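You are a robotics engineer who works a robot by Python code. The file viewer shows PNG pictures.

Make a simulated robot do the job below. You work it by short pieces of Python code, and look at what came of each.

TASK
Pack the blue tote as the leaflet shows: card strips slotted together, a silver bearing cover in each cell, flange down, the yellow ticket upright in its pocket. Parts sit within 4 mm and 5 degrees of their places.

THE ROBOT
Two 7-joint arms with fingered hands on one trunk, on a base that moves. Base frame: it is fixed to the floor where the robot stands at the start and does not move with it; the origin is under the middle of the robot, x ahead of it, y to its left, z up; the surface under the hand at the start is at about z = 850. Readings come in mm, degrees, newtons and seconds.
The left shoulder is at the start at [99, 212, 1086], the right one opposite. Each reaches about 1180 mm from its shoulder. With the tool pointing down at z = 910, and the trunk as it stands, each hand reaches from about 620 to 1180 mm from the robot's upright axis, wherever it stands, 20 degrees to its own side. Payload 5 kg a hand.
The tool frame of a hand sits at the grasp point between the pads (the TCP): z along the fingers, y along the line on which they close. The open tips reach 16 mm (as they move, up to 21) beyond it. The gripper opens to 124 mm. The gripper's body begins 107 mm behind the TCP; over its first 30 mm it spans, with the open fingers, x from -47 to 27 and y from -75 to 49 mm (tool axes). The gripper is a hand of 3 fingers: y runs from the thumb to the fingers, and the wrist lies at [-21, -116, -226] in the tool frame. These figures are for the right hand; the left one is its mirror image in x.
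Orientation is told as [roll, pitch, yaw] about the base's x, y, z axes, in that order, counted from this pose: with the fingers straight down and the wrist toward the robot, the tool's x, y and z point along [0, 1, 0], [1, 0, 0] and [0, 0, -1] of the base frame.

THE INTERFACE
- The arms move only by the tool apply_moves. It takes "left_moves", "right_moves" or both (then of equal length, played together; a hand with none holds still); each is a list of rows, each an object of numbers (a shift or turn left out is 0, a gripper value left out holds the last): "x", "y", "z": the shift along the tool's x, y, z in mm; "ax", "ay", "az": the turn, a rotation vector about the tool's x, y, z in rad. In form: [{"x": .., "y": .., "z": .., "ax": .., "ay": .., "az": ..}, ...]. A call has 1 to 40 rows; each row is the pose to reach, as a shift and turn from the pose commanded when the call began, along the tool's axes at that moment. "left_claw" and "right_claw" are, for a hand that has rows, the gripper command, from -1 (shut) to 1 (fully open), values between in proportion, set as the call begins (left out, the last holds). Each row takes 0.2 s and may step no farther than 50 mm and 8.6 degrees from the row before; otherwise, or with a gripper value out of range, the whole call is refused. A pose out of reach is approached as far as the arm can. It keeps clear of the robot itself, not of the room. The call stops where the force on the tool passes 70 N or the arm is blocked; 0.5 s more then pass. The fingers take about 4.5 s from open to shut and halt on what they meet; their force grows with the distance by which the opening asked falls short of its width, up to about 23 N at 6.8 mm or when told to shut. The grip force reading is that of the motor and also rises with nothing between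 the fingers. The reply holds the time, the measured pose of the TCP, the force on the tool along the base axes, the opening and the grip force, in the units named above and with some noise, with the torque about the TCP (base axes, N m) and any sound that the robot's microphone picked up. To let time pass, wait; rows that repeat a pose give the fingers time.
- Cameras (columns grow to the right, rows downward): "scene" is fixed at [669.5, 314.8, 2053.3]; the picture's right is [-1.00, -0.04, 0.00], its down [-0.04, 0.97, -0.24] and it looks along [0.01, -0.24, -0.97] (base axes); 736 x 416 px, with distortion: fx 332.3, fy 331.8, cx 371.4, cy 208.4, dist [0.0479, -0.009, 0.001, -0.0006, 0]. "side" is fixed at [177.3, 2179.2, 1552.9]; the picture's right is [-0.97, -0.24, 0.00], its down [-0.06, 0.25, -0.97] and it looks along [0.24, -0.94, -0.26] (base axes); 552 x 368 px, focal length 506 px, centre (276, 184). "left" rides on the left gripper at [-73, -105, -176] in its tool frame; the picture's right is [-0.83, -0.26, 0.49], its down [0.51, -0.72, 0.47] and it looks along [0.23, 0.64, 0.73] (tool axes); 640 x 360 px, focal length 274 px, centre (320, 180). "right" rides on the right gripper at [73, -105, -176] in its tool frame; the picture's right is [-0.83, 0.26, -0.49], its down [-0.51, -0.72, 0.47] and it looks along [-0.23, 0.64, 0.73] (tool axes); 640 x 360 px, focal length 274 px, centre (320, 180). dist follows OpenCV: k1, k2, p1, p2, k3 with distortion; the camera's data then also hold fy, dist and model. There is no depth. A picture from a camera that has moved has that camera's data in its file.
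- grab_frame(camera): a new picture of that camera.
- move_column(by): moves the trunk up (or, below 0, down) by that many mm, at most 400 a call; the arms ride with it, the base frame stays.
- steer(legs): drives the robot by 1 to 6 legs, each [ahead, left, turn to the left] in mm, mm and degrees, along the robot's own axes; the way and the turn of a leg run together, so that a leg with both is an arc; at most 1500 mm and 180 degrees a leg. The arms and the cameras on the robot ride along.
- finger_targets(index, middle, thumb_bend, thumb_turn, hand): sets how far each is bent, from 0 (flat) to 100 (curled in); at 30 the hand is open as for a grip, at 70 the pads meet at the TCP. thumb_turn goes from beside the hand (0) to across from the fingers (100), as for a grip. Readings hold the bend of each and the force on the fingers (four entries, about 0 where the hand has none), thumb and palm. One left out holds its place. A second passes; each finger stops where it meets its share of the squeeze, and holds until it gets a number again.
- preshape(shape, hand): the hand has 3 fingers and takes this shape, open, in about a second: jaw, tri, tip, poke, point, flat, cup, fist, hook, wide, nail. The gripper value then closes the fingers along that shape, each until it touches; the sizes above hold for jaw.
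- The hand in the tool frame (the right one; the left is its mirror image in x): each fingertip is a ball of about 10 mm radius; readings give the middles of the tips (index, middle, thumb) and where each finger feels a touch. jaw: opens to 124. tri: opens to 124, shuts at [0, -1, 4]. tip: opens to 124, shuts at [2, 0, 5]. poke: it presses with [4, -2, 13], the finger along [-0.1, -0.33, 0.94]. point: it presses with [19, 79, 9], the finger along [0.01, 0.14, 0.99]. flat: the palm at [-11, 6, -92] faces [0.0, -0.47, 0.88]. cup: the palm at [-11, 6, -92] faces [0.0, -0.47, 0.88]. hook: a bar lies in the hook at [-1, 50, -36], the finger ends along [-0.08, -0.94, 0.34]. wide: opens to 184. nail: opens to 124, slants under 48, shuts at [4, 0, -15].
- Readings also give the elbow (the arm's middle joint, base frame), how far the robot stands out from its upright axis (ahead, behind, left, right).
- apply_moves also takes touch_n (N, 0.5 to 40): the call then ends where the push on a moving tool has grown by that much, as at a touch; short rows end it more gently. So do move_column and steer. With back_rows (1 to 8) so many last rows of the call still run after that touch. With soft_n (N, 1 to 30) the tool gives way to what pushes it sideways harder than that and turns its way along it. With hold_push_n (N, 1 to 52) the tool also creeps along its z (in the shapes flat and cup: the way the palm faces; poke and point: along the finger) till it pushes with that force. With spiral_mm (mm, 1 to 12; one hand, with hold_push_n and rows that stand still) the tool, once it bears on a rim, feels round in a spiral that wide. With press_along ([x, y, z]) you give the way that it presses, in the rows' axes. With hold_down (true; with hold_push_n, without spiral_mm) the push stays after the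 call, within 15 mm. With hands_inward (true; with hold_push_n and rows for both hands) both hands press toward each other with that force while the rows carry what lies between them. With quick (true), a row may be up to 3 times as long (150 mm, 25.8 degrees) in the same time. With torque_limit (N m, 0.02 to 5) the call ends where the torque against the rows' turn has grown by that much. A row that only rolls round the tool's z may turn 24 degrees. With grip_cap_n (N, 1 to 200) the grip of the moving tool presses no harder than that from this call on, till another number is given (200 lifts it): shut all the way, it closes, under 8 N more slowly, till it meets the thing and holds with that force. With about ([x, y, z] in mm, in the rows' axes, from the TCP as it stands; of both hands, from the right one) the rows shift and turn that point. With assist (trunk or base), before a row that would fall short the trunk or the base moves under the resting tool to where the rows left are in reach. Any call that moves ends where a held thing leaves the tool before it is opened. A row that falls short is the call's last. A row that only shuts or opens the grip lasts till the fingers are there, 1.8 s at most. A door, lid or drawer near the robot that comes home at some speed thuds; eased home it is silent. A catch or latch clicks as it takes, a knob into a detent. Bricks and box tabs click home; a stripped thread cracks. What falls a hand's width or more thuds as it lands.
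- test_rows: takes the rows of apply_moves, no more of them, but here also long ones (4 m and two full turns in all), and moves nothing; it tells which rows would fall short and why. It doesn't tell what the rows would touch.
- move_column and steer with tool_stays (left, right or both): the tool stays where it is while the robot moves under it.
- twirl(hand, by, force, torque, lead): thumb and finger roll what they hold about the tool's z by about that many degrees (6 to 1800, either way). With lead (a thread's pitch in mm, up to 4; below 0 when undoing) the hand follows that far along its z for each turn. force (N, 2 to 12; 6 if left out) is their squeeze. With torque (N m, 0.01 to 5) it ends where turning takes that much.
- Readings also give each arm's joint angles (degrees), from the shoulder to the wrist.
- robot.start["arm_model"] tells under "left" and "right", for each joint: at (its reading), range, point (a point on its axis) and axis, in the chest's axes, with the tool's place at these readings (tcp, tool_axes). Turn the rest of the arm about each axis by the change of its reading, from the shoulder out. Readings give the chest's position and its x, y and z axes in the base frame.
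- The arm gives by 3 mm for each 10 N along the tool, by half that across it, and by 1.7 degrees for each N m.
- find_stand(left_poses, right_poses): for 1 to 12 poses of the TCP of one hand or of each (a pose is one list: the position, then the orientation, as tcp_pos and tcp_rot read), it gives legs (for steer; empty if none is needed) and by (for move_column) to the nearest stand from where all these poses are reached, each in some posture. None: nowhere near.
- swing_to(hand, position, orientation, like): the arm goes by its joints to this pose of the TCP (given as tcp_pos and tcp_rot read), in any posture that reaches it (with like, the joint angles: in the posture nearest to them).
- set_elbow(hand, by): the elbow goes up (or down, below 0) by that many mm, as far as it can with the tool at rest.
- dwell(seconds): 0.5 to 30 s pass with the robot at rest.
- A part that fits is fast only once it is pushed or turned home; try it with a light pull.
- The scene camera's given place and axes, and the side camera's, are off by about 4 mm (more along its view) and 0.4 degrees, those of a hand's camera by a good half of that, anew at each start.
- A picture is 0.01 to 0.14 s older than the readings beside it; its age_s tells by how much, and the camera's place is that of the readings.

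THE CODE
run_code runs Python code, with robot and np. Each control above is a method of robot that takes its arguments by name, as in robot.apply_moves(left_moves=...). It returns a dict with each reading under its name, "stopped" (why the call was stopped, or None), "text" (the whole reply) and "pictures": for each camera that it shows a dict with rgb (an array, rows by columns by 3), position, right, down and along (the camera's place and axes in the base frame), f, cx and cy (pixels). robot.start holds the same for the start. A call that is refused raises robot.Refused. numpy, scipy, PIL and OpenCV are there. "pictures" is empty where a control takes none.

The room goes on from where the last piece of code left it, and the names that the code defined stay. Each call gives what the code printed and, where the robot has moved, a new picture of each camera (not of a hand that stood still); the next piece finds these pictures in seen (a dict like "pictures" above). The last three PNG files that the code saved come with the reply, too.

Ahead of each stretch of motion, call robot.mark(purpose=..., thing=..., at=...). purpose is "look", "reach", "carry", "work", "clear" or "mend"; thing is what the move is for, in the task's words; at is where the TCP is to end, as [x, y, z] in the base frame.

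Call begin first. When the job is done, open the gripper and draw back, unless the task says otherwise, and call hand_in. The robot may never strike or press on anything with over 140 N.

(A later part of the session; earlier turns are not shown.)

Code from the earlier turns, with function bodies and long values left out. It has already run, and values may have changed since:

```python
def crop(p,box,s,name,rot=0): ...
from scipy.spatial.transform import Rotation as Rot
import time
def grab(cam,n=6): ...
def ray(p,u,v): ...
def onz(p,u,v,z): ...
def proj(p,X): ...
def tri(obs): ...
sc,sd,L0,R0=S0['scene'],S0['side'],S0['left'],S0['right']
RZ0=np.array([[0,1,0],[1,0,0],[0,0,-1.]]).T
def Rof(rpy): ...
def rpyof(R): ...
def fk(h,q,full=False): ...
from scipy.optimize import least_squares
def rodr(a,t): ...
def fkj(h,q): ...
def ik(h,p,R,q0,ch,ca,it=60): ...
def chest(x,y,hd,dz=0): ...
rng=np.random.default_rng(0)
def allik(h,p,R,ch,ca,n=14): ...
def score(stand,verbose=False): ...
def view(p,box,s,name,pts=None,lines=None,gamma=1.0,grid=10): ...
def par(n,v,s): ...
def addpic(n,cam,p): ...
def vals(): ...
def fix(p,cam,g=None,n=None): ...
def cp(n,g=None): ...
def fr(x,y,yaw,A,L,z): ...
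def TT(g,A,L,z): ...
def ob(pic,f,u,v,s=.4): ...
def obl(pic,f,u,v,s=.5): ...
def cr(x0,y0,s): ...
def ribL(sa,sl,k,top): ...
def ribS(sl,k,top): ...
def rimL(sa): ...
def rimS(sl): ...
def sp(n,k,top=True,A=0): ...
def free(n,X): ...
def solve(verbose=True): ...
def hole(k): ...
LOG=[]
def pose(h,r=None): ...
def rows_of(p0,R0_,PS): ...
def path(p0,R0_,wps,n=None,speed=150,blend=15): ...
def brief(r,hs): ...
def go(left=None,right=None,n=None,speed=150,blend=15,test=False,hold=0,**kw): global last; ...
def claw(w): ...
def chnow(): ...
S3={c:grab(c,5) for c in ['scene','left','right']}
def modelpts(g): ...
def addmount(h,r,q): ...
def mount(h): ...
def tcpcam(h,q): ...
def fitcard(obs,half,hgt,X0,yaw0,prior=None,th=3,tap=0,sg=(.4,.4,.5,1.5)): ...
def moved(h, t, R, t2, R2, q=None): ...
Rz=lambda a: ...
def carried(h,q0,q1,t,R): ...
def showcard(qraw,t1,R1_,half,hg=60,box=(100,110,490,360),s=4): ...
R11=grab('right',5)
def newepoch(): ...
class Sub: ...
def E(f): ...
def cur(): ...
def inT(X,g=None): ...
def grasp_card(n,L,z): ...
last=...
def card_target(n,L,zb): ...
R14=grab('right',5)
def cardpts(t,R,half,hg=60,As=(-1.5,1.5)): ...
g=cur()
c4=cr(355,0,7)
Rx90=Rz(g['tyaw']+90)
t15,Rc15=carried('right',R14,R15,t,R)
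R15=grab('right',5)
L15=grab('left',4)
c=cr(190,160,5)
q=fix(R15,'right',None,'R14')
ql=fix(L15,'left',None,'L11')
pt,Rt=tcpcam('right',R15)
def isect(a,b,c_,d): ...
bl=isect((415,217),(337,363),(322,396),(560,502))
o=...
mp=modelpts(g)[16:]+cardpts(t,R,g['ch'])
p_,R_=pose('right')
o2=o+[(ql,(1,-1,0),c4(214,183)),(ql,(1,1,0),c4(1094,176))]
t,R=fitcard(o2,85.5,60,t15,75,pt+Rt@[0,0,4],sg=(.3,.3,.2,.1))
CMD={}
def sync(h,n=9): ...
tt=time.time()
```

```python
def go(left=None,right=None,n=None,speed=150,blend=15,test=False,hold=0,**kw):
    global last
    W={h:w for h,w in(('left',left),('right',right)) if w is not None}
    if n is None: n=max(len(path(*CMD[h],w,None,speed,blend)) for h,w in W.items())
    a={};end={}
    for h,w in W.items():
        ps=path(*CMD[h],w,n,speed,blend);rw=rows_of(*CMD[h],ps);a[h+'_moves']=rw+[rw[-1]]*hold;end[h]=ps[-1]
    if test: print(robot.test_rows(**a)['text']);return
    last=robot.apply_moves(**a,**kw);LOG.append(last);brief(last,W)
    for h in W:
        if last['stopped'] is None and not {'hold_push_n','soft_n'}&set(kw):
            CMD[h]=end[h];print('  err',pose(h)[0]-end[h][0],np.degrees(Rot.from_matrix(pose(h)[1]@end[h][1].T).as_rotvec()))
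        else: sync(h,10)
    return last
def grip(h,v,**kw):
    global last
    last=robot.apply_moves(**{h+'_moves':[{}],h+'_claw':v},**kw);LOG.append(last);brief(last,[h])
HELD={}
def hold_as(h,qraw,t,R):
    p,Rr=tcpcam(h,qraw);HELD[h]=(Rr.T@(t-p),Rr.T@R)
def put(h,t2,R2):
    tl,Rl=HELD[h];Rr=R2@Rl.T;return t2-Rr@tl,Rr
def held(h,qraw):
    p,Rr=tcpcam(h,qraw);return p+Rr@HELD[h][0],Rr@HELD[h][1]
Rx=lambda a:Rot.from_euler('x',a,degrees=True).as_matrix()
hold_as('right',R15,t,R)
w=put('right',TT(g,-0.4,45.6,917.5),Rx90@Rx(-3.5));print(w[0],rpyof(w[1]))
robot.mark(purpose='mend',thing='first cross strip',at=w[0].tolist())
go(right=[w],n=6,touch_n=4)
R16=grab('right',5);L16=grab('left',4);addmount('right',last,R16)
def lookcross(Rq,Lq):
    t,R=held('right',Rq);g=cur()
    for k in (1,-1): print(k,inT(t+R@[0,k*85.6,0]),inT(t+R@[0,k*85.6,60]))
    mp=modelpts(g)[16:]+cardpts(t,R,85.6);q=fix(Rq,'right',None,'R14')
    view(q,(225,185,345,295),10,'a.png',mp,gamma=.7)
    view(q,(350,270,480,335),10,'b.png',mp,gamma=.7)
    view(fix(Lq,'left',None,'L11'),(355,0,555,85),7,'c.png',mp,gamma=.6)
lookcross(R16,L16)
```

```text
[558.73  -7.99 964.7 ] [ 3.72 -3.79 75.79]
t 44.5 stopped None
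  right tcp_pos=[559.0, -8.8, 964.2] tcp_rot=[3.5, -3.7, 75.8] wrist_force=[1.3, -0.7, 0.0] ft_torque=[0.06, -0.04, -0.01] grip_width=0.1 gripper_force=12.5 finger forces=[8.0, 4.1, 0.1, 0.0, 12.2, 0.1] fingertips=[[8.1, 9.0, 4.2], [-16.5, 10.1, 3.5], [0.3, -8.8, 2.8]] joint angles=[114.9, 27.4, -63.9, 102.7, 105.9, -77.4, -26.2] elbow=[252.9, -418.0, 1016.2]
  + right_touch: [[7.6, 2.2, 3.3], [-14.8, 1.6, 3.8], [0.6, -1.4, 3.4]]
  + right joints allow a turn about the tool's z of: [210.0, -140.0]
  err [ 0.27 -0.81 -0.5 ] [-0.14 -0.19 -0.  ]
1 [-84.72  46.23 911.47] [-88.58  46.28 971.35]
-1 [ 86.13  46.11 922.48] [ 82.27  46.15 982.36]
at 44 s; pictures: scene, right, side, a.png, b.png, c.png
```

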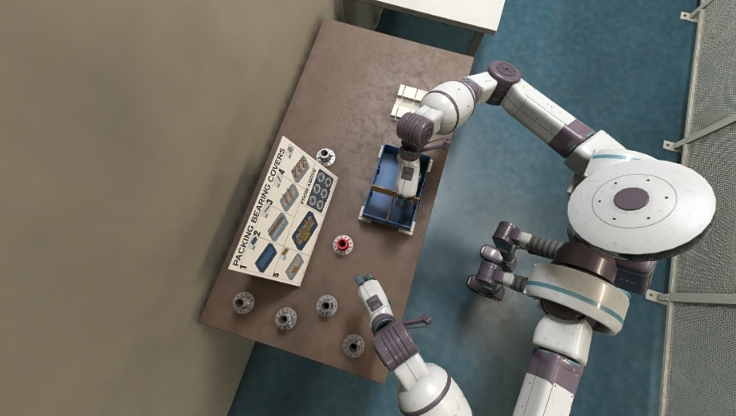

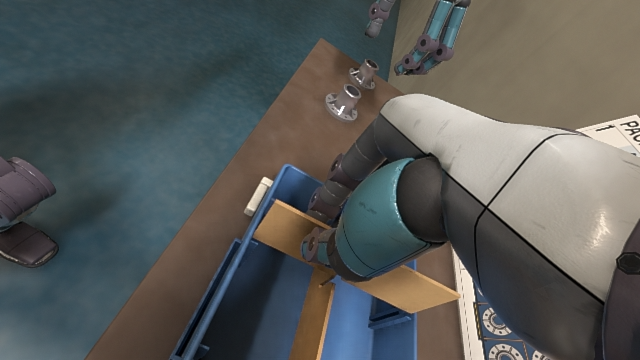

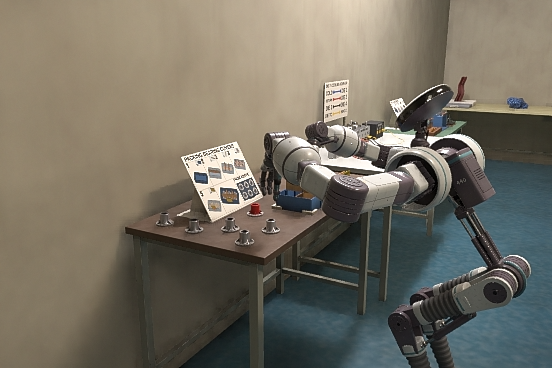

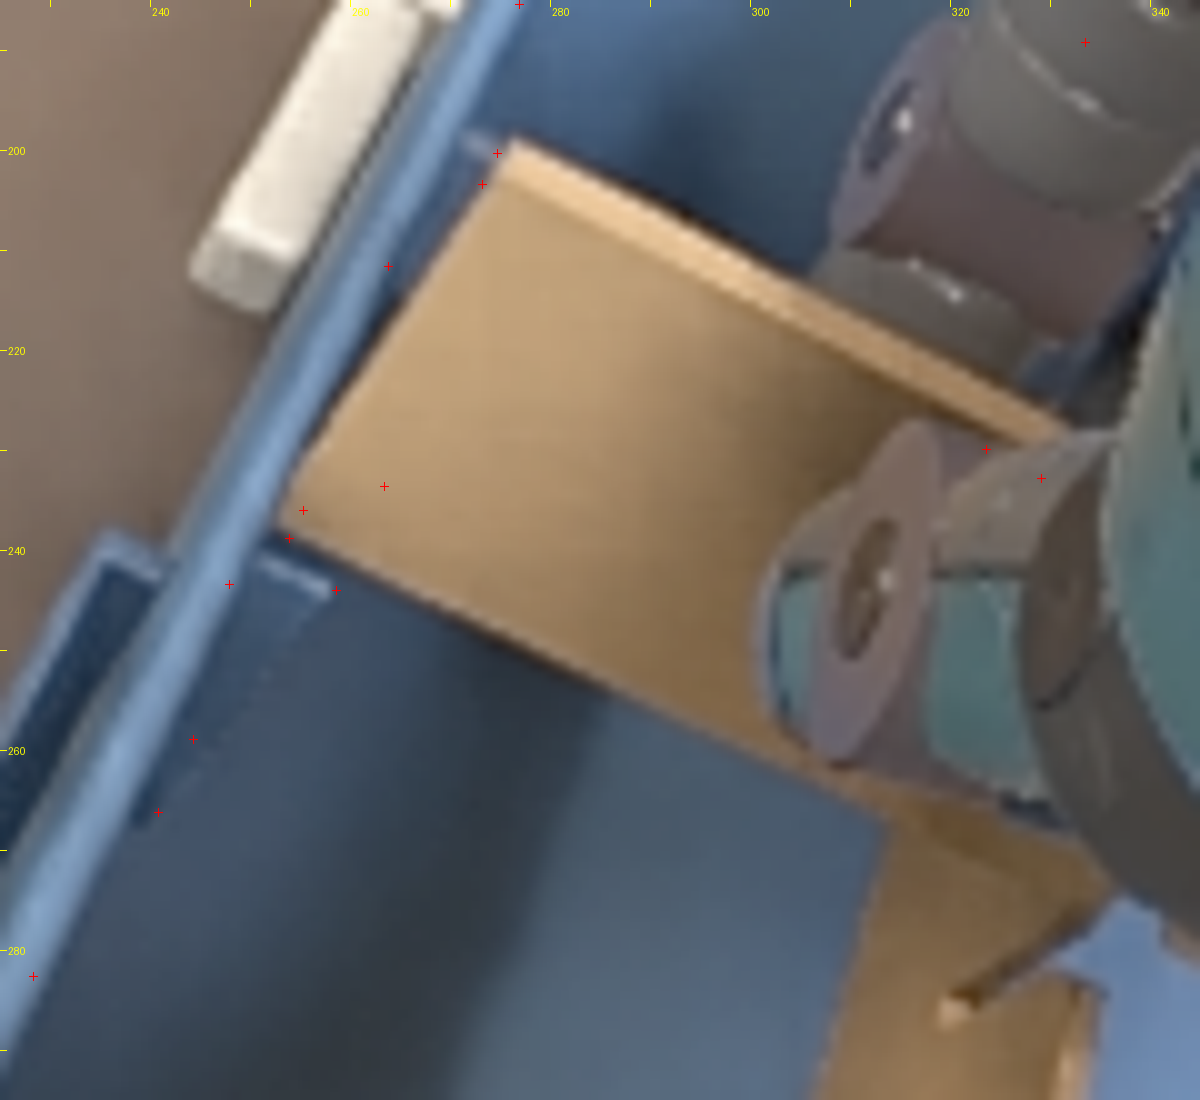

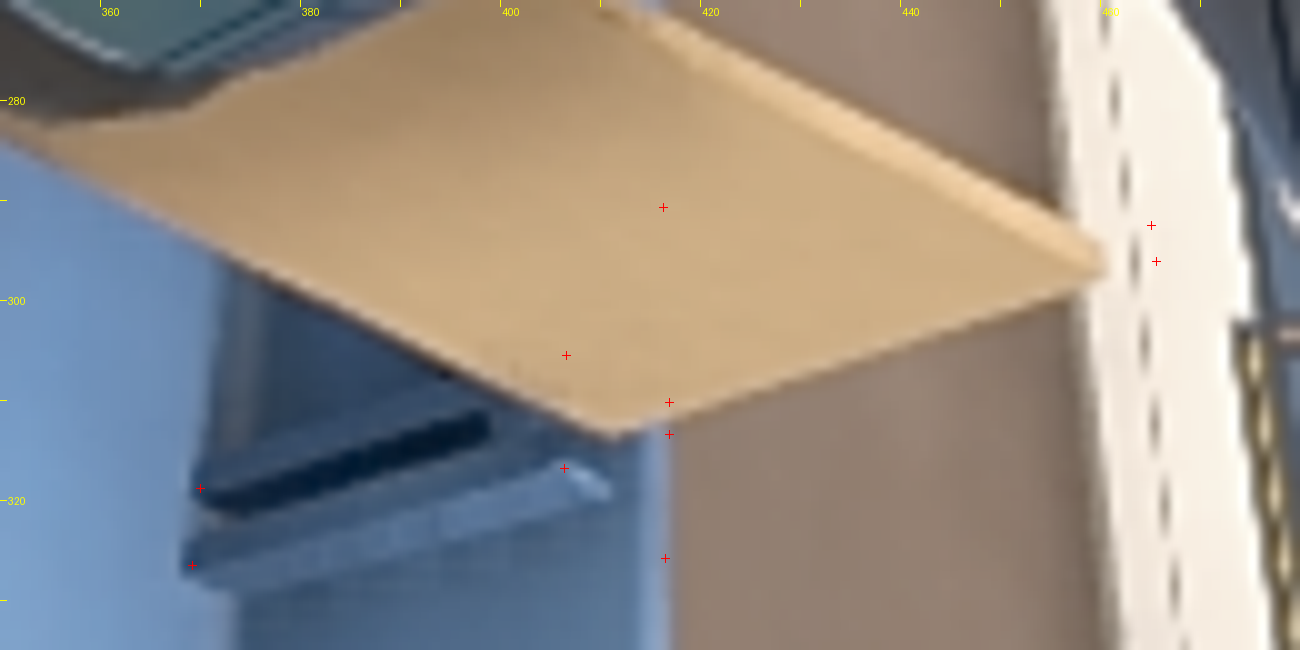

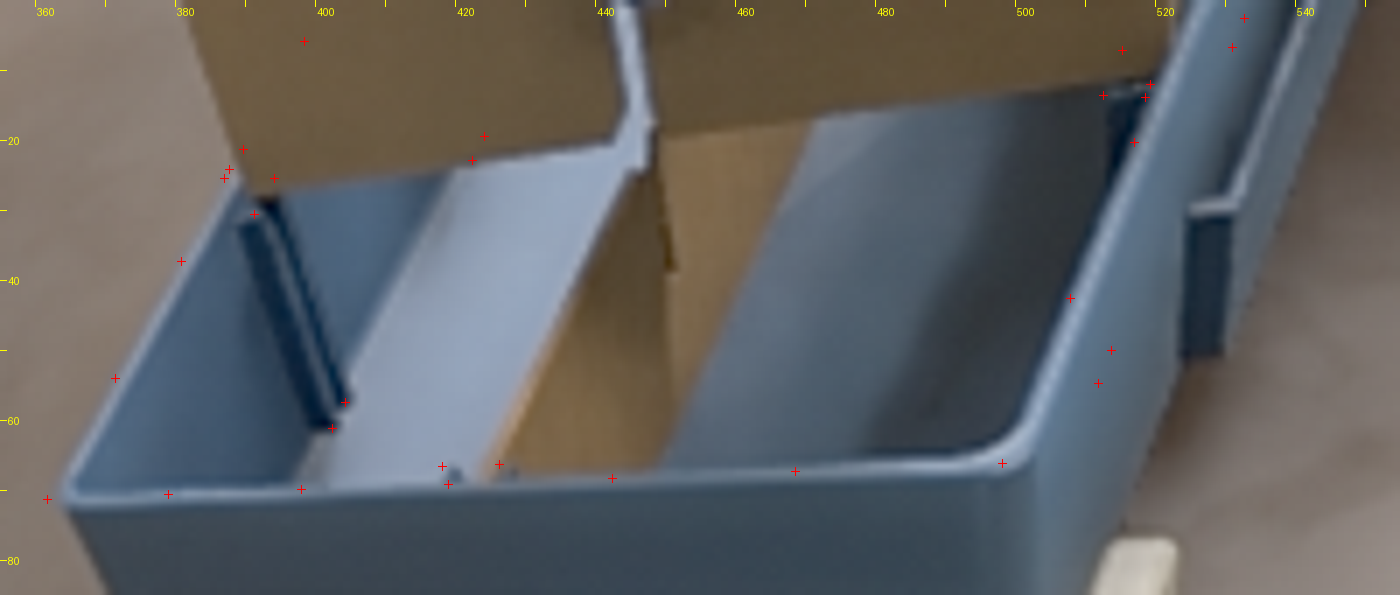

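```python
newepoch();addpic('R16','right',R16);addpic('L16','left',L16)
ca_=cr(225,185,10);cb_=cr(350,270,10);c4=cr(355,0,7)
pk=lambda k:(lambda g:TT(g,-g['pA'],k*g['pL'],g['pz']))
for f,uv in [(ribL(-1,1,-1,1),ca_(328,594)),(pk(1),ca_(110,540)),(ribL(1,1,-1,1),cb_(566,466)),(ribL(1,1,1,0),cb_(193,484)),(ribL(1,1,-1,0),cb_(184,560))]: ob('R16',E(f),*uv)
for f,uv in [(rimL(-1),ca_(455,90)),(rimL(-1),ca_(265,472)),(rimL(-1),ca_(60,878)),(rimL(1),cb_(656,470)),(rimL(1),cb_(655,630))]: obl('R16',E(f),*uv)
for f,uv in [(pk(1),c4(1230,204)),(ribL(1,1,1,0),c4(335,428)),(ribL(1,1,-1,0),c4(350,402))]: ob('L16',E(f),*uv)
for f,uv in [(rimL(1),c4(100,430)),(rimL(1),c4(215,222)),(rimL(-1),c4(1030,400)),(rimL(-1),c4(1180,45)),(rimS(1),c4(200,497)),(rimS(1),c4(900,468))]: obl('L16',E(f),*uv)
solve();g=cur()
q=cp('R16');ql=cp('L16');pt,Rt=tcpcam('right',R16)
o=[(q,(-1,1,1),ca_(501,169)),(q,(1,1,1),ca_(513,139)),(q,(-1,1,0),ca_(275,522)),(q,(-1,-1,1),cb_(1107,274)),(q,(1,-1,1),cb_(1102,241)),(q,(-1,-1,0),cb_(612,441)),(ql,(1,-1,0),c4(248,200)),(ql,(1,1,0),c4(1157,76))]
t,R=fitcard(o,85.6,60,t15,75,pt+Rt@[0,0,4],sg=(.2,.2,.2,.1));hold_as('right',R16,t,R)
for k in (1,-1): print(k,inT(t+R@[0,k*85.6,0]),inT(t+R@[0,k*85.6,60]))
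print('cam-cmd',pt-CMD['right'][0])
```

```text
left0 1.01±0.83; left1 -0.61±0.83; left2 -1.41±0.95; left3 0.06±0.08; left4 0.13±0.08; left5 0.14±0.08; right0 -0.51±0.69; right1 1.28±0.70; right2 1.53±0.83; right3 -0.01±0.07; right4 0.23±0.06; right5 0.04±0.06; scene0 0.25±4.42; scene1 -1.20±4.47; scene2 1.53±4.89; scene3 -0.05±0.19; scene4 -0.03±0.22; scene5 -0.01±0.34; side0 -0.00±5.00; side1 0.00±5.00; side2 0.00±5.00; side3 -0.00±0.40; side4 -0.00±0.40; side5 0.00±0.40; tx 589.06±0.39; ty -62.79±0.36; tyaw -14.84±0.07; hw 88.19±0.13; hl 138.00±0.18; zr 919.45±1.14; zf 853.95±1.16; zt 915.53±1.14; rd 8.70±0.10; rt 5.45±0.06; rb 4.22±0.10; cs 45.71±0.09; pA 96.59±0.19; pL 48.50±0.21; pz 889.21±1.18; lx 581.10±0.50; ly -423.01±0.48; lyaw -14.85±0.11; lh 135.37±0.26; sz 916.43±1.16; sb 856.25±1.21; 1x 532.85±0.46; 1y -409.87±0.44; 1yaw -14.86±0.11; 2x 484.57±0.48; 2y -396.97±0.44; 2yaw -14.77±0.18; ch 85.17±0.17; kx 440.59±1.39; ky -385.25±0.54; kyaw -14.54±0.44; kh 44.67±0.67; kz 934.93±4.98; ft#0 863.44±0.66; ft#1 -180.94±0.52; ft#2 897.55±1.24; fang 40.75±0.35; hr 28.92±0.14; hz 857.06±1.23; tx.1 590.58±0.37; ty.1 -62.14±0.40; tyaw.1 -14.89±0.09; tx.2 589.49±0.57; ty.2 -62.22±0.62; tyaw.2 -14.77±0.15
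rms 0.7097649953478856 [(119, 'R6', array([-3.5, -1. ])), (152, 'R11', array([-2.3])), (182, 'R14', array([-2.1])), (196, 'R16', array([-2.2, -0.4])), (209, 'L16', array([2.]))]
card [600.61 -17.89 915.63  -0.96   0.8   75.18  -0.32  -0.09  -0.09   0.12] 
 ± [0.15 0.18 0.22 0.11 0.25 0.09 0.14 0.17 0.16 0.09] 
 res [ 0.31  0.02  0.96  0.18 -1.01  0.33  0.11  0.43  0.27  0.   -0.37 -0.33
 -1.94 -0.69  2.12  1.13 -1.61 -0.46 -0.47  1.18 -0.86]
1 [-86.13  45.75 914.2 ] [-87.14  46.59 974.18]
-1 [ 85.04  45.64 917.07] [ 84.04  46.48 977.06]
cam-cmd [ 1.08  0.37 -0.67]
at 44 s; pictures: none, as the robot has not moved
```

```python
Rx90=Rz(g['tyaw']+90)
W=[put('right',TT(g,-0.7,45.5,905),Rx90@Rx(-0.2)),put('right',TT(g,-0.5,45.5,850),Rx90)]
robot.mark(purpose='carry',thing='first cross strip',at=W[-1][0].tolist())
go(right=W,n=16,blend=2,touch_n=3.5)
R17=grab('right',4);L17=grab('left',4);addmount('right',last,R17)
lookcross(R17,L17)
```

```text
t 48.5 stopped stopped in row 16 (right hand): the force on the tool changed by as much as was asked; the commanded pose now lies on the row's line, as far along as the tool got
  right tcp_pos=[561.1, -7.6, 902.3] tcp_rot=[4.3, -4.6, 75.7] wrist_force=[0.0, 0.7, 1.4] ft_torque=[0.0, -0.02, -0.02] grip_width=0.2 gripper_force=12.6 finger forces=[8.2, 3.8, 0.0, 0.0, 12.1, 0.0] fingertips=[[9.0, 9.5, 5.1], [-15.6, 8.4, 3.6], [0.3, -8.8, 2.8]] joint angles=[110.1, 28.2, -65.8, 103.1, 103.3, -74.4, -28.9] elbow=[241.4, -416.5, 979.6]
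  + right_touch: [[8.9, 2.6, 4.0], [-14.4, 2.0, 3.9], [0.2, -1.0, 3.7]]
  + right joints allow a turn about the tool's z of: [190.0, -150.0]
  + stopped in row 16 (right hand): the force on the tool changed by as much as was asked; the commanded pose now lies on the row's line, as far along as the tool got
right cmd-meas [-0.54 -1.26 -0.52] [0.11 0.23 0.06] rms 0.430933631051917
1 [-86.    46.7  854.02] [-86.39  46.69 914.02]
-1 [ 85.2   46.7  855.14] [ 84.81  46.7  915.13]
at 48 s; pictures: scene, right, side, a.png, b.png, c.png
```

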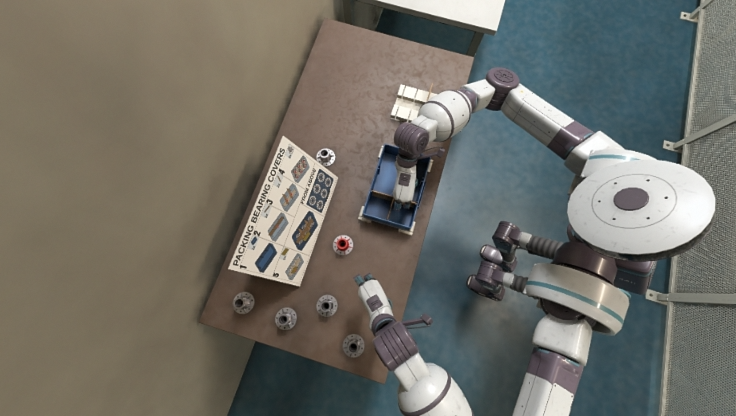

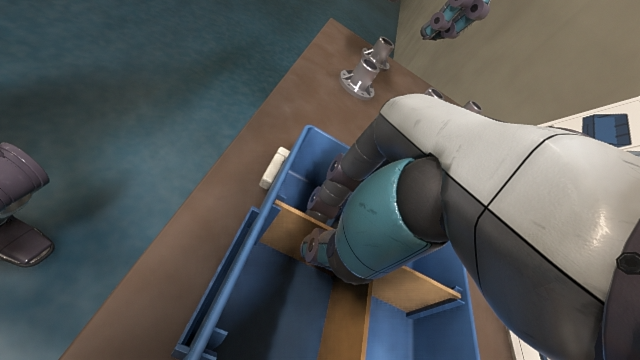

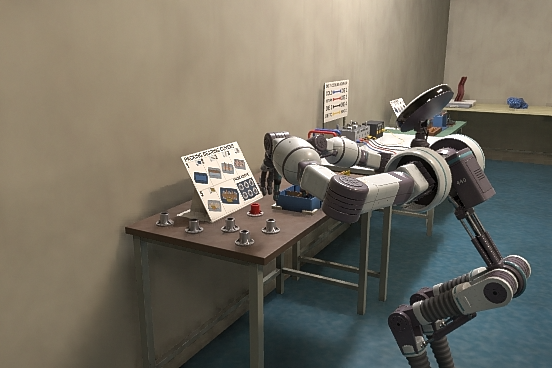

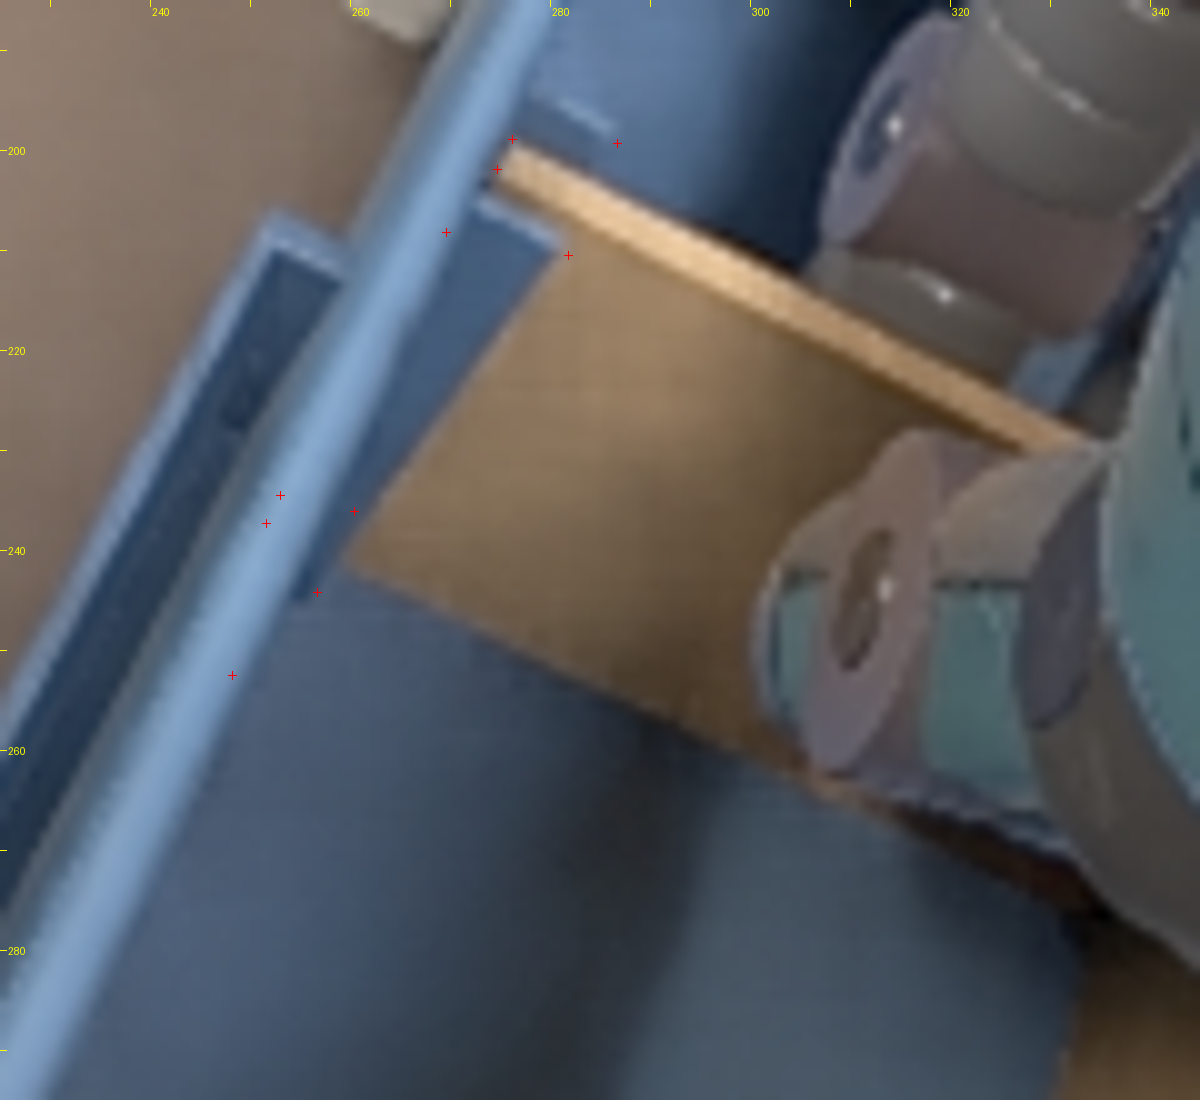

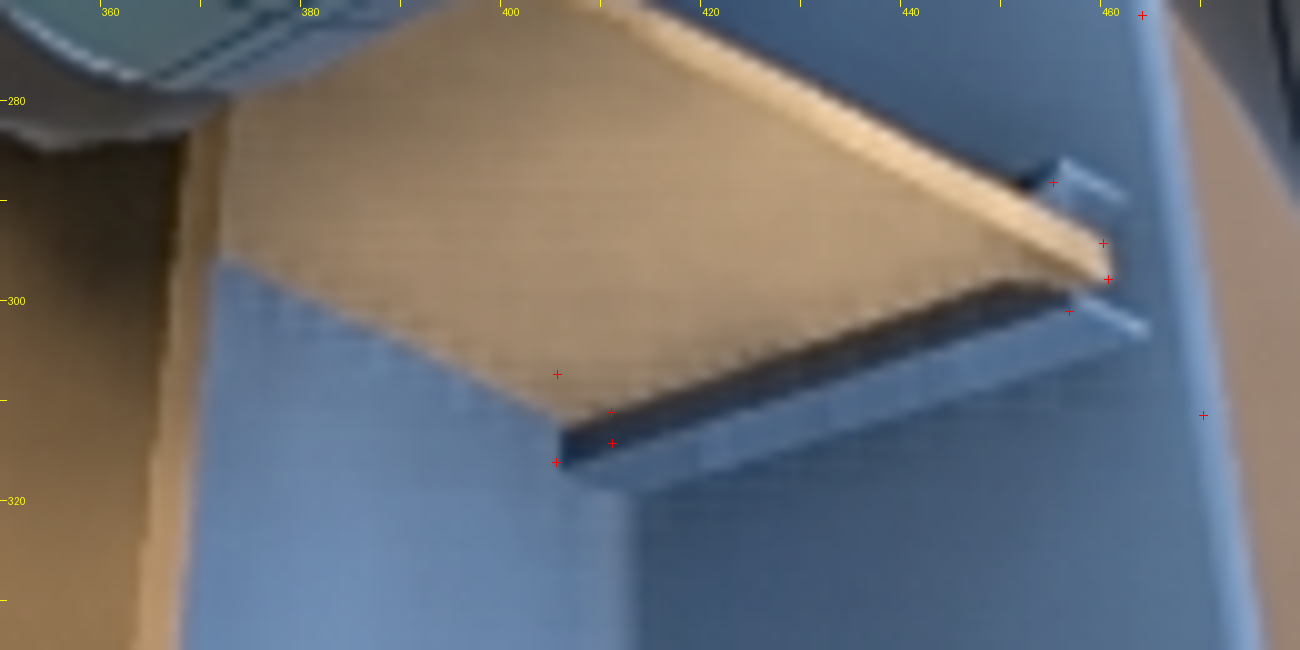

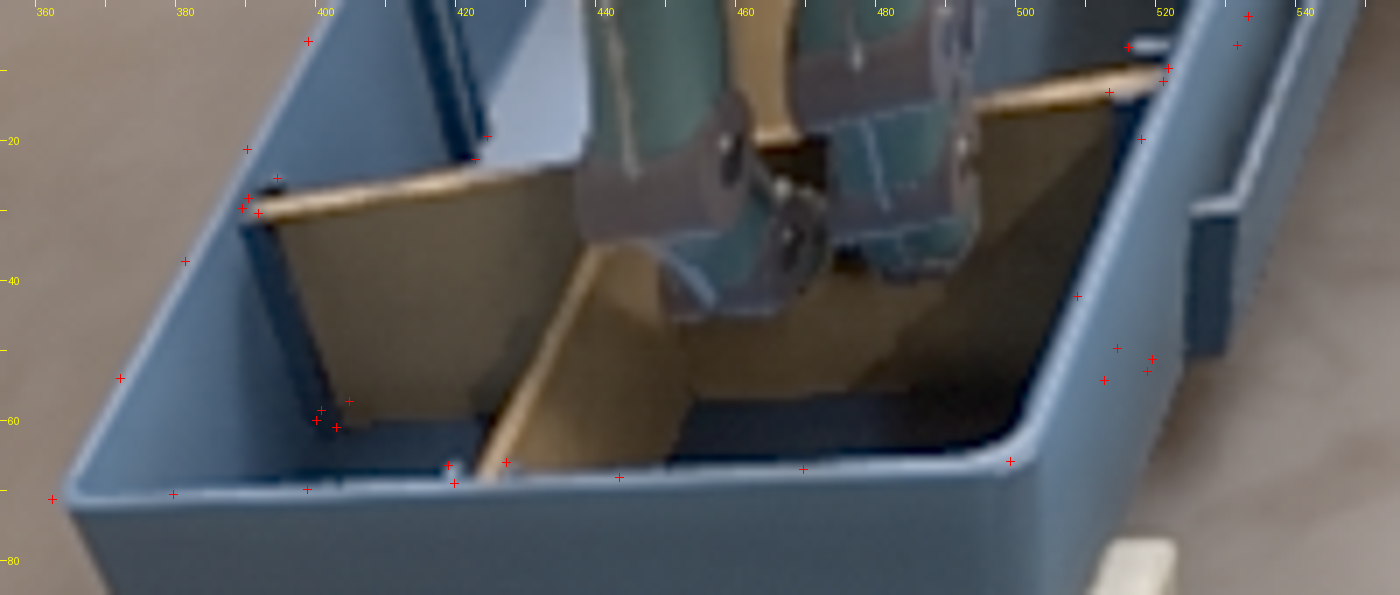

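```python
robot.mark(purpose='clear',thing='first cross strip',at=[561,-8,975])
grip('right',claw(18))
R18=grab('right',4);L18=grab('left',4);S18=grab('side',5);addmount('right',last,R18)
def onplane(p,u,v,X,n):
    o,d=ray(p,u,v);return o+d*((X-o)@n)/(d@n)
p11,R11t=tcpcam('right',R11)
for uv in [(772,80),(800,113),(850,116),(877,85),(885,40),(915,5)]:
    print(uv,[R11t.T@(onplane(cp('L11'),*c4(*uv),p11+R11t@[x,0,0],R11t[:,0])-p11) for x in (10,0)])
view(S18,(270,140,370,220),12,'a.png',[sp(n,k)(g) for n in '2k' for k in(1,-1)]+modelpts(g)[47:])
view(sd,(315,160,365,200),22,'b.png',[sp(n,k)(g) for n in 'l12k' for k in(1,-1)]+modelpts(g)[47:])
view(S3['scene'],(380,45,460,130),12,'c.png',[sp(n,k)(g) for n in 'l12k' for k in(1,-1)])
c=cr(80,120,6)
for uv in [(122,821),(760,968),(241,857),(662,951)]:
    X=onz(cp('R1'),*c(*uv),877.5);print(uv,Rz(14.8)@(X-[g['2x'],g['2y'],0]))
```

```text
t 49.8 stopped None
  right tcp_pos=[561.1, -7.5, 902.0] tcp_rot=[4.4, -4.6, 75.7] wrist_force=[0.0, -1.1, -0.2] ft_torque=[0.0, 0.0, -0.01] grip_width=17.6 gripper_force=0.0 finger forces=[0.0, 0.1, 0.0, 0.0, 0.1, 0.0] fingertips=[[8.7, 17.9, 5.1], [-15.2, 19.4, 3.8], [-0.4, -20.2, 4.1]] joint angles=[110.1, 28.2, -65.8, 103.1, 103.4, -74.4, -29.0] elbow=[242.7, -414.8, 980.2]
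  + left_mean force: [0.25, -0.05, 0.13]
  + right_mean force: [-0.05, -0.14, 0.65]
  + right joints allow a turn about the tool's z of: [190.0, -150.0]
(772, 80) [array([ 10.  , -14.23,   2.54]), array([ -0.  , -10.69,   9.7 ])]
(800, 113) [array([ 10.  , -19.34,  10.23]), array([ -0.  , -15.92,  17.59])]
(850, 116) [array([ 10.  , -28.61,  11.73]), array([ -0.  , -25.43,  19.13])]
(877, 85) [array([ 10.  , -33.45,   5.53]), array([  0.  , -30.4 ,  12.77])]
(885, 40) [array([ 10.  , -34.74,  -3.65]), array([ -0.  , -31.72,   3.35])]
(915, 5) [array([ 10.  , -39.76, -10.04]), array([ -0.  , -36.87,  -3.2 ])]
(122, 821) [-50.17  68.13 877.5 ]
(760, 968) [-49.52 -69.4  877.5 ]
(241, 857) [-51.79  44.19 877.5 ]
(662, 951) [-50.85 -46.37 877.5 ]
at 50 s; pictures: scene, right, side, a.png, b.png, c.png
```

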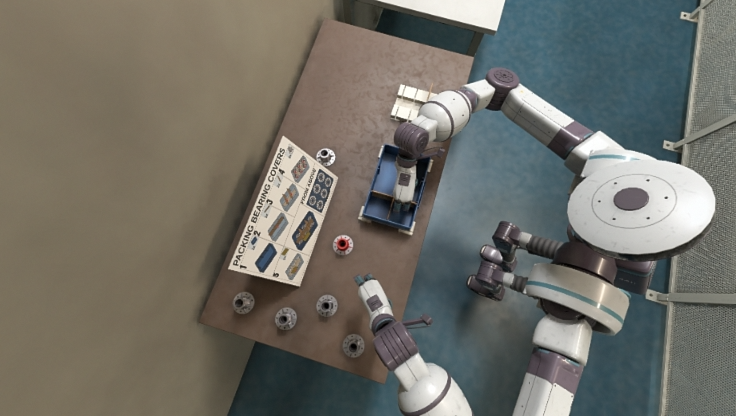

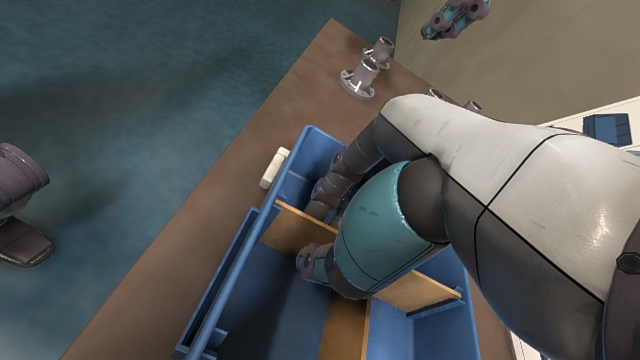

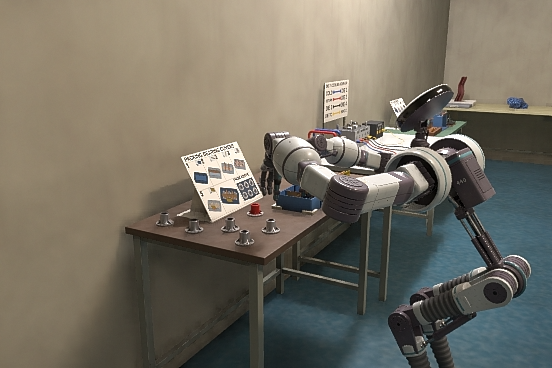

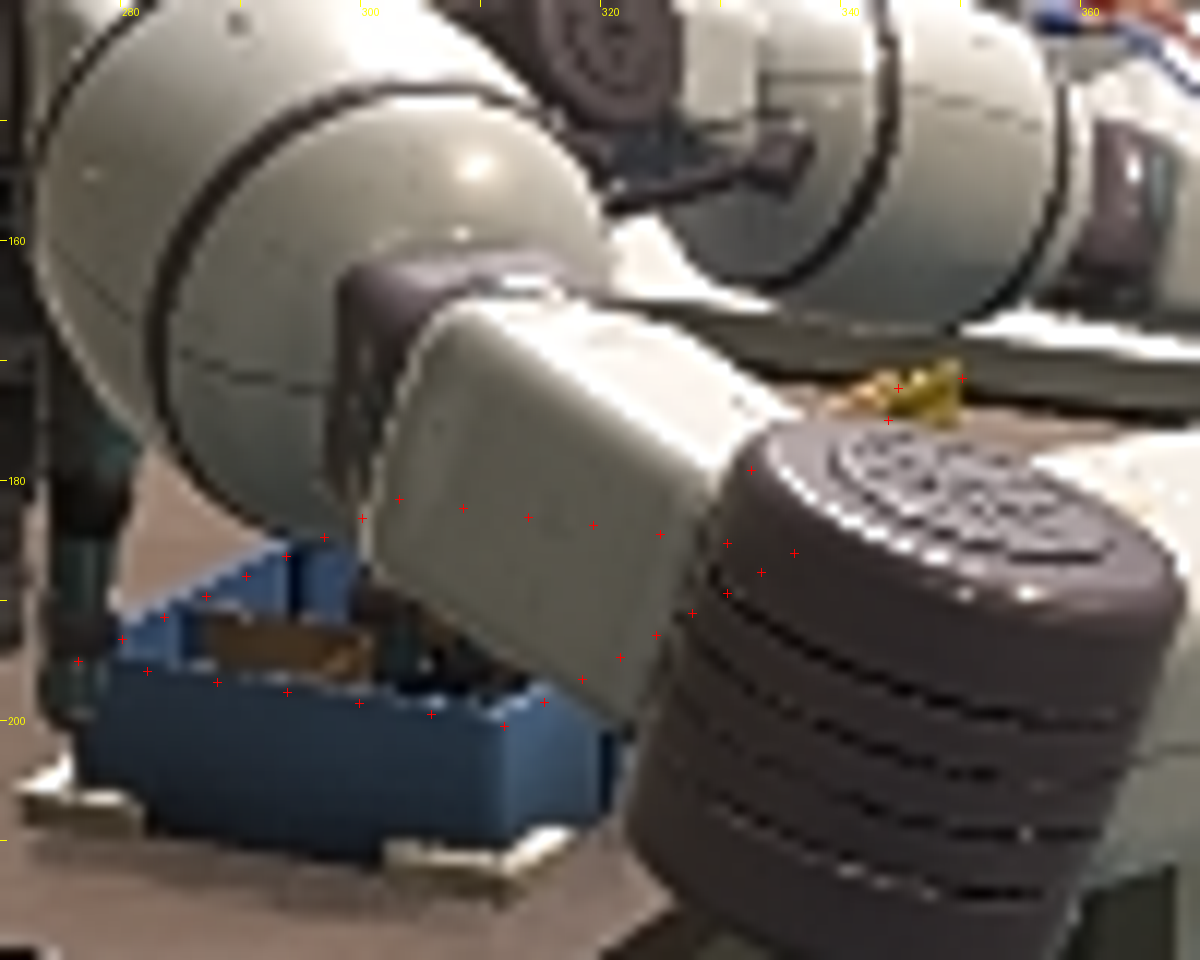

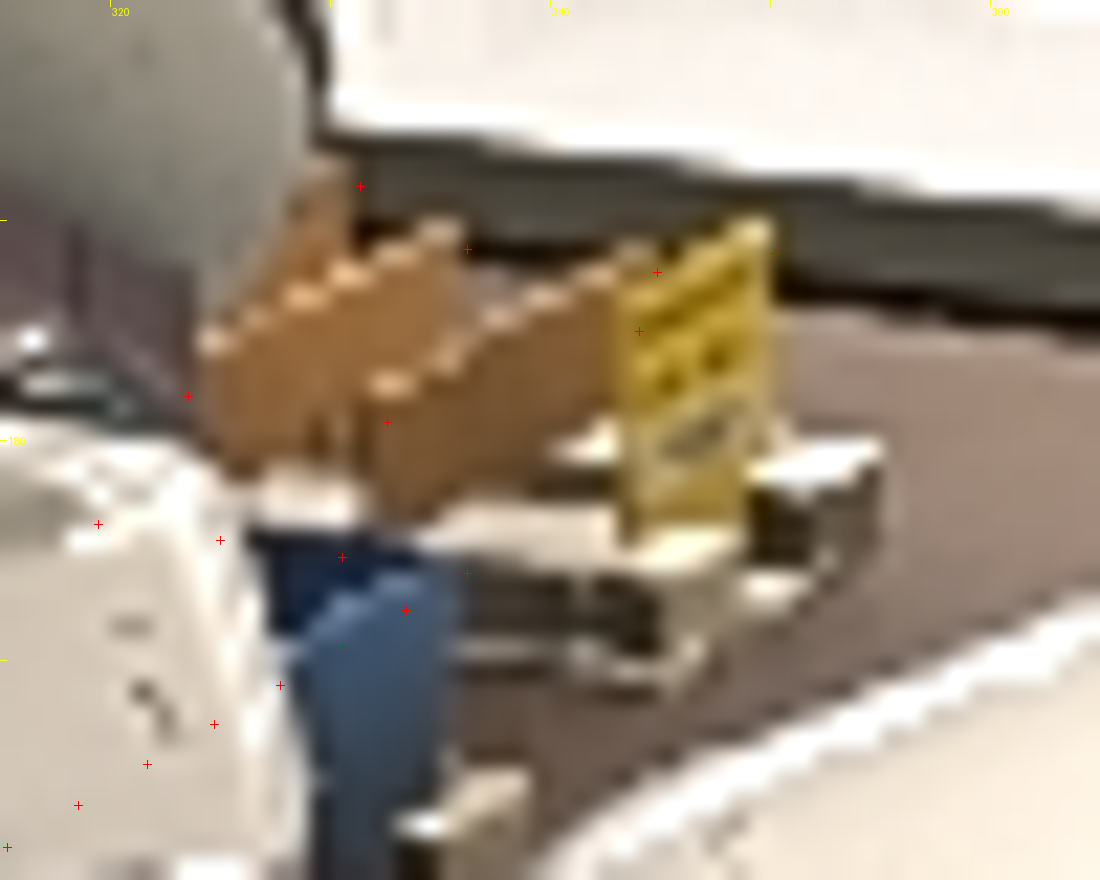

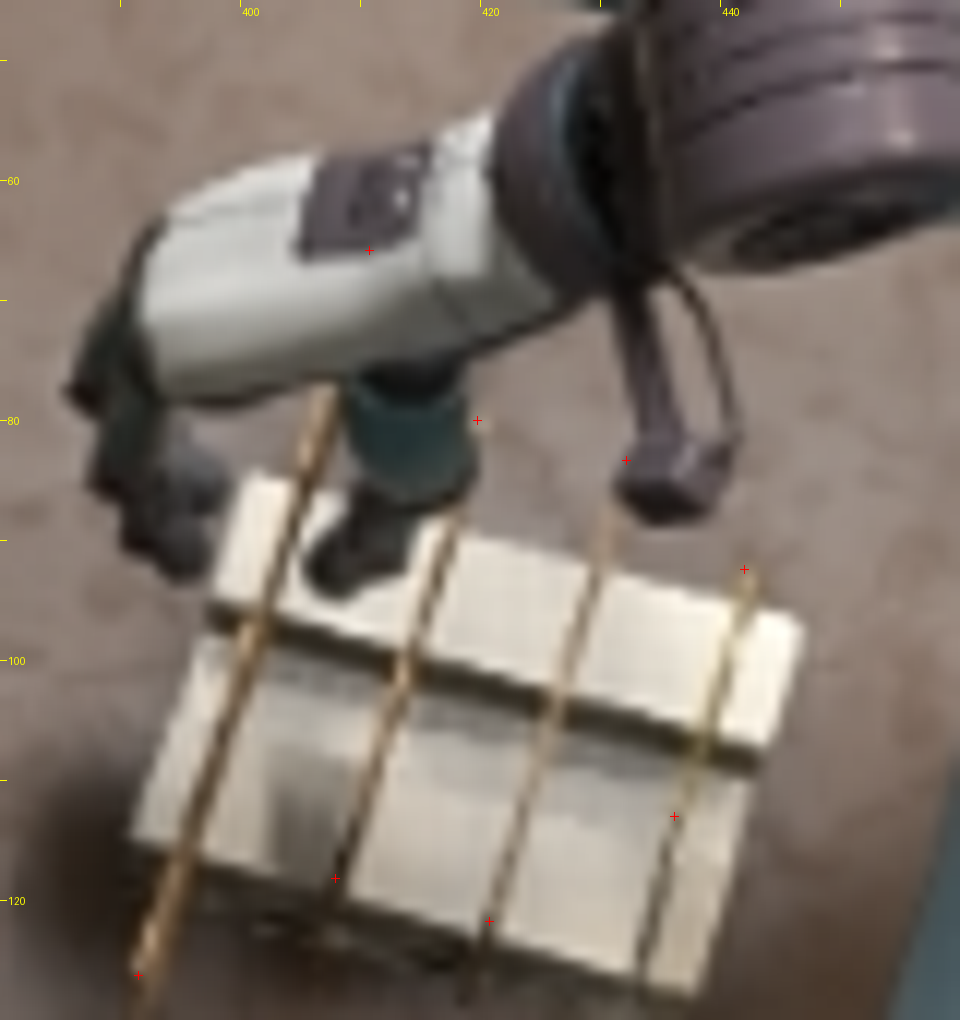

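```python
Rgrip=Rz(-0.4)@Rot.from_euler('y',-4.4,degrees=True).as_matrix()@RZ0
def grasp_card(n,L,z,A=0.3): return fr(g[n+'x'],g[n+'y'],g[n+'yaw'],A,L,z),Rz(g[n+'yaw'])@Rgrip
gp,gR=grasp_card('2',57.5,907);print(gp,rpyof(gR))
p_=CMD['right'][0]
W=[(p_+[0,0,75],None),(gp+[0,0,75],gR),(gp+[0,0,30],gR)]
go(right=W+[(gp,gR)],n=25,test=True)
robot.mark(purpose='reach',thing='second cross strip',at=gp.tolist())
go(right=W,n=20,blend=15)
R19=grab('right',4);addmount('right',last,R19)
view(fix(R19,'right'),(130,150,480,360),4,'a.png',modelpts(g)[8:16],gamma=.7)
view(fix(R19,'right'),(0,0,260,300),4,'b.png',modelpts(g)[16:],gamma=.7)
```

```text
[ 499.53 -341.45  907.  ] [  0.    -4.4  -15.17]
every row is in reach
right fingertips at the last pose, as now bent (base frame): [[519.0, -337.0, 904.0], [513.0, -362.0, 905.0], [480.0, -336.0, 902.0]]
t 54.2 stopped None
  right tcp_pos=[500.5, -341.6, 938.7] tcp_rot=[-0.3, -4.4, -15.0] wrist_force=[0.0, 0.4, 0.4] ft_torque=[0.0, 0.02, 0.02] grip_width=18.0 gripper_force=0.1 finger forces=[0.1, 0.0, 0.1, 0.1, 0.0, 0.0] fingertips=[[8.7, 19.4, 5.4], [-15.2, 19.4, 3.8], [-0.4, -20.2, 4.1]] joint angles=[113.4, 62.6, -65.5, 122.5, 61.3, -76.2, 48.4] elbow=[-9.7, -531.7, 1044.5]
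  + right joints allow a turn about the tool's z of: [120.0, -210.0]
  err [ 0.97 -0.15  1.7 ] [-0.29  0.08  0.15]
at 54 s; pictures: scene, right, side, a.png, b.png
```

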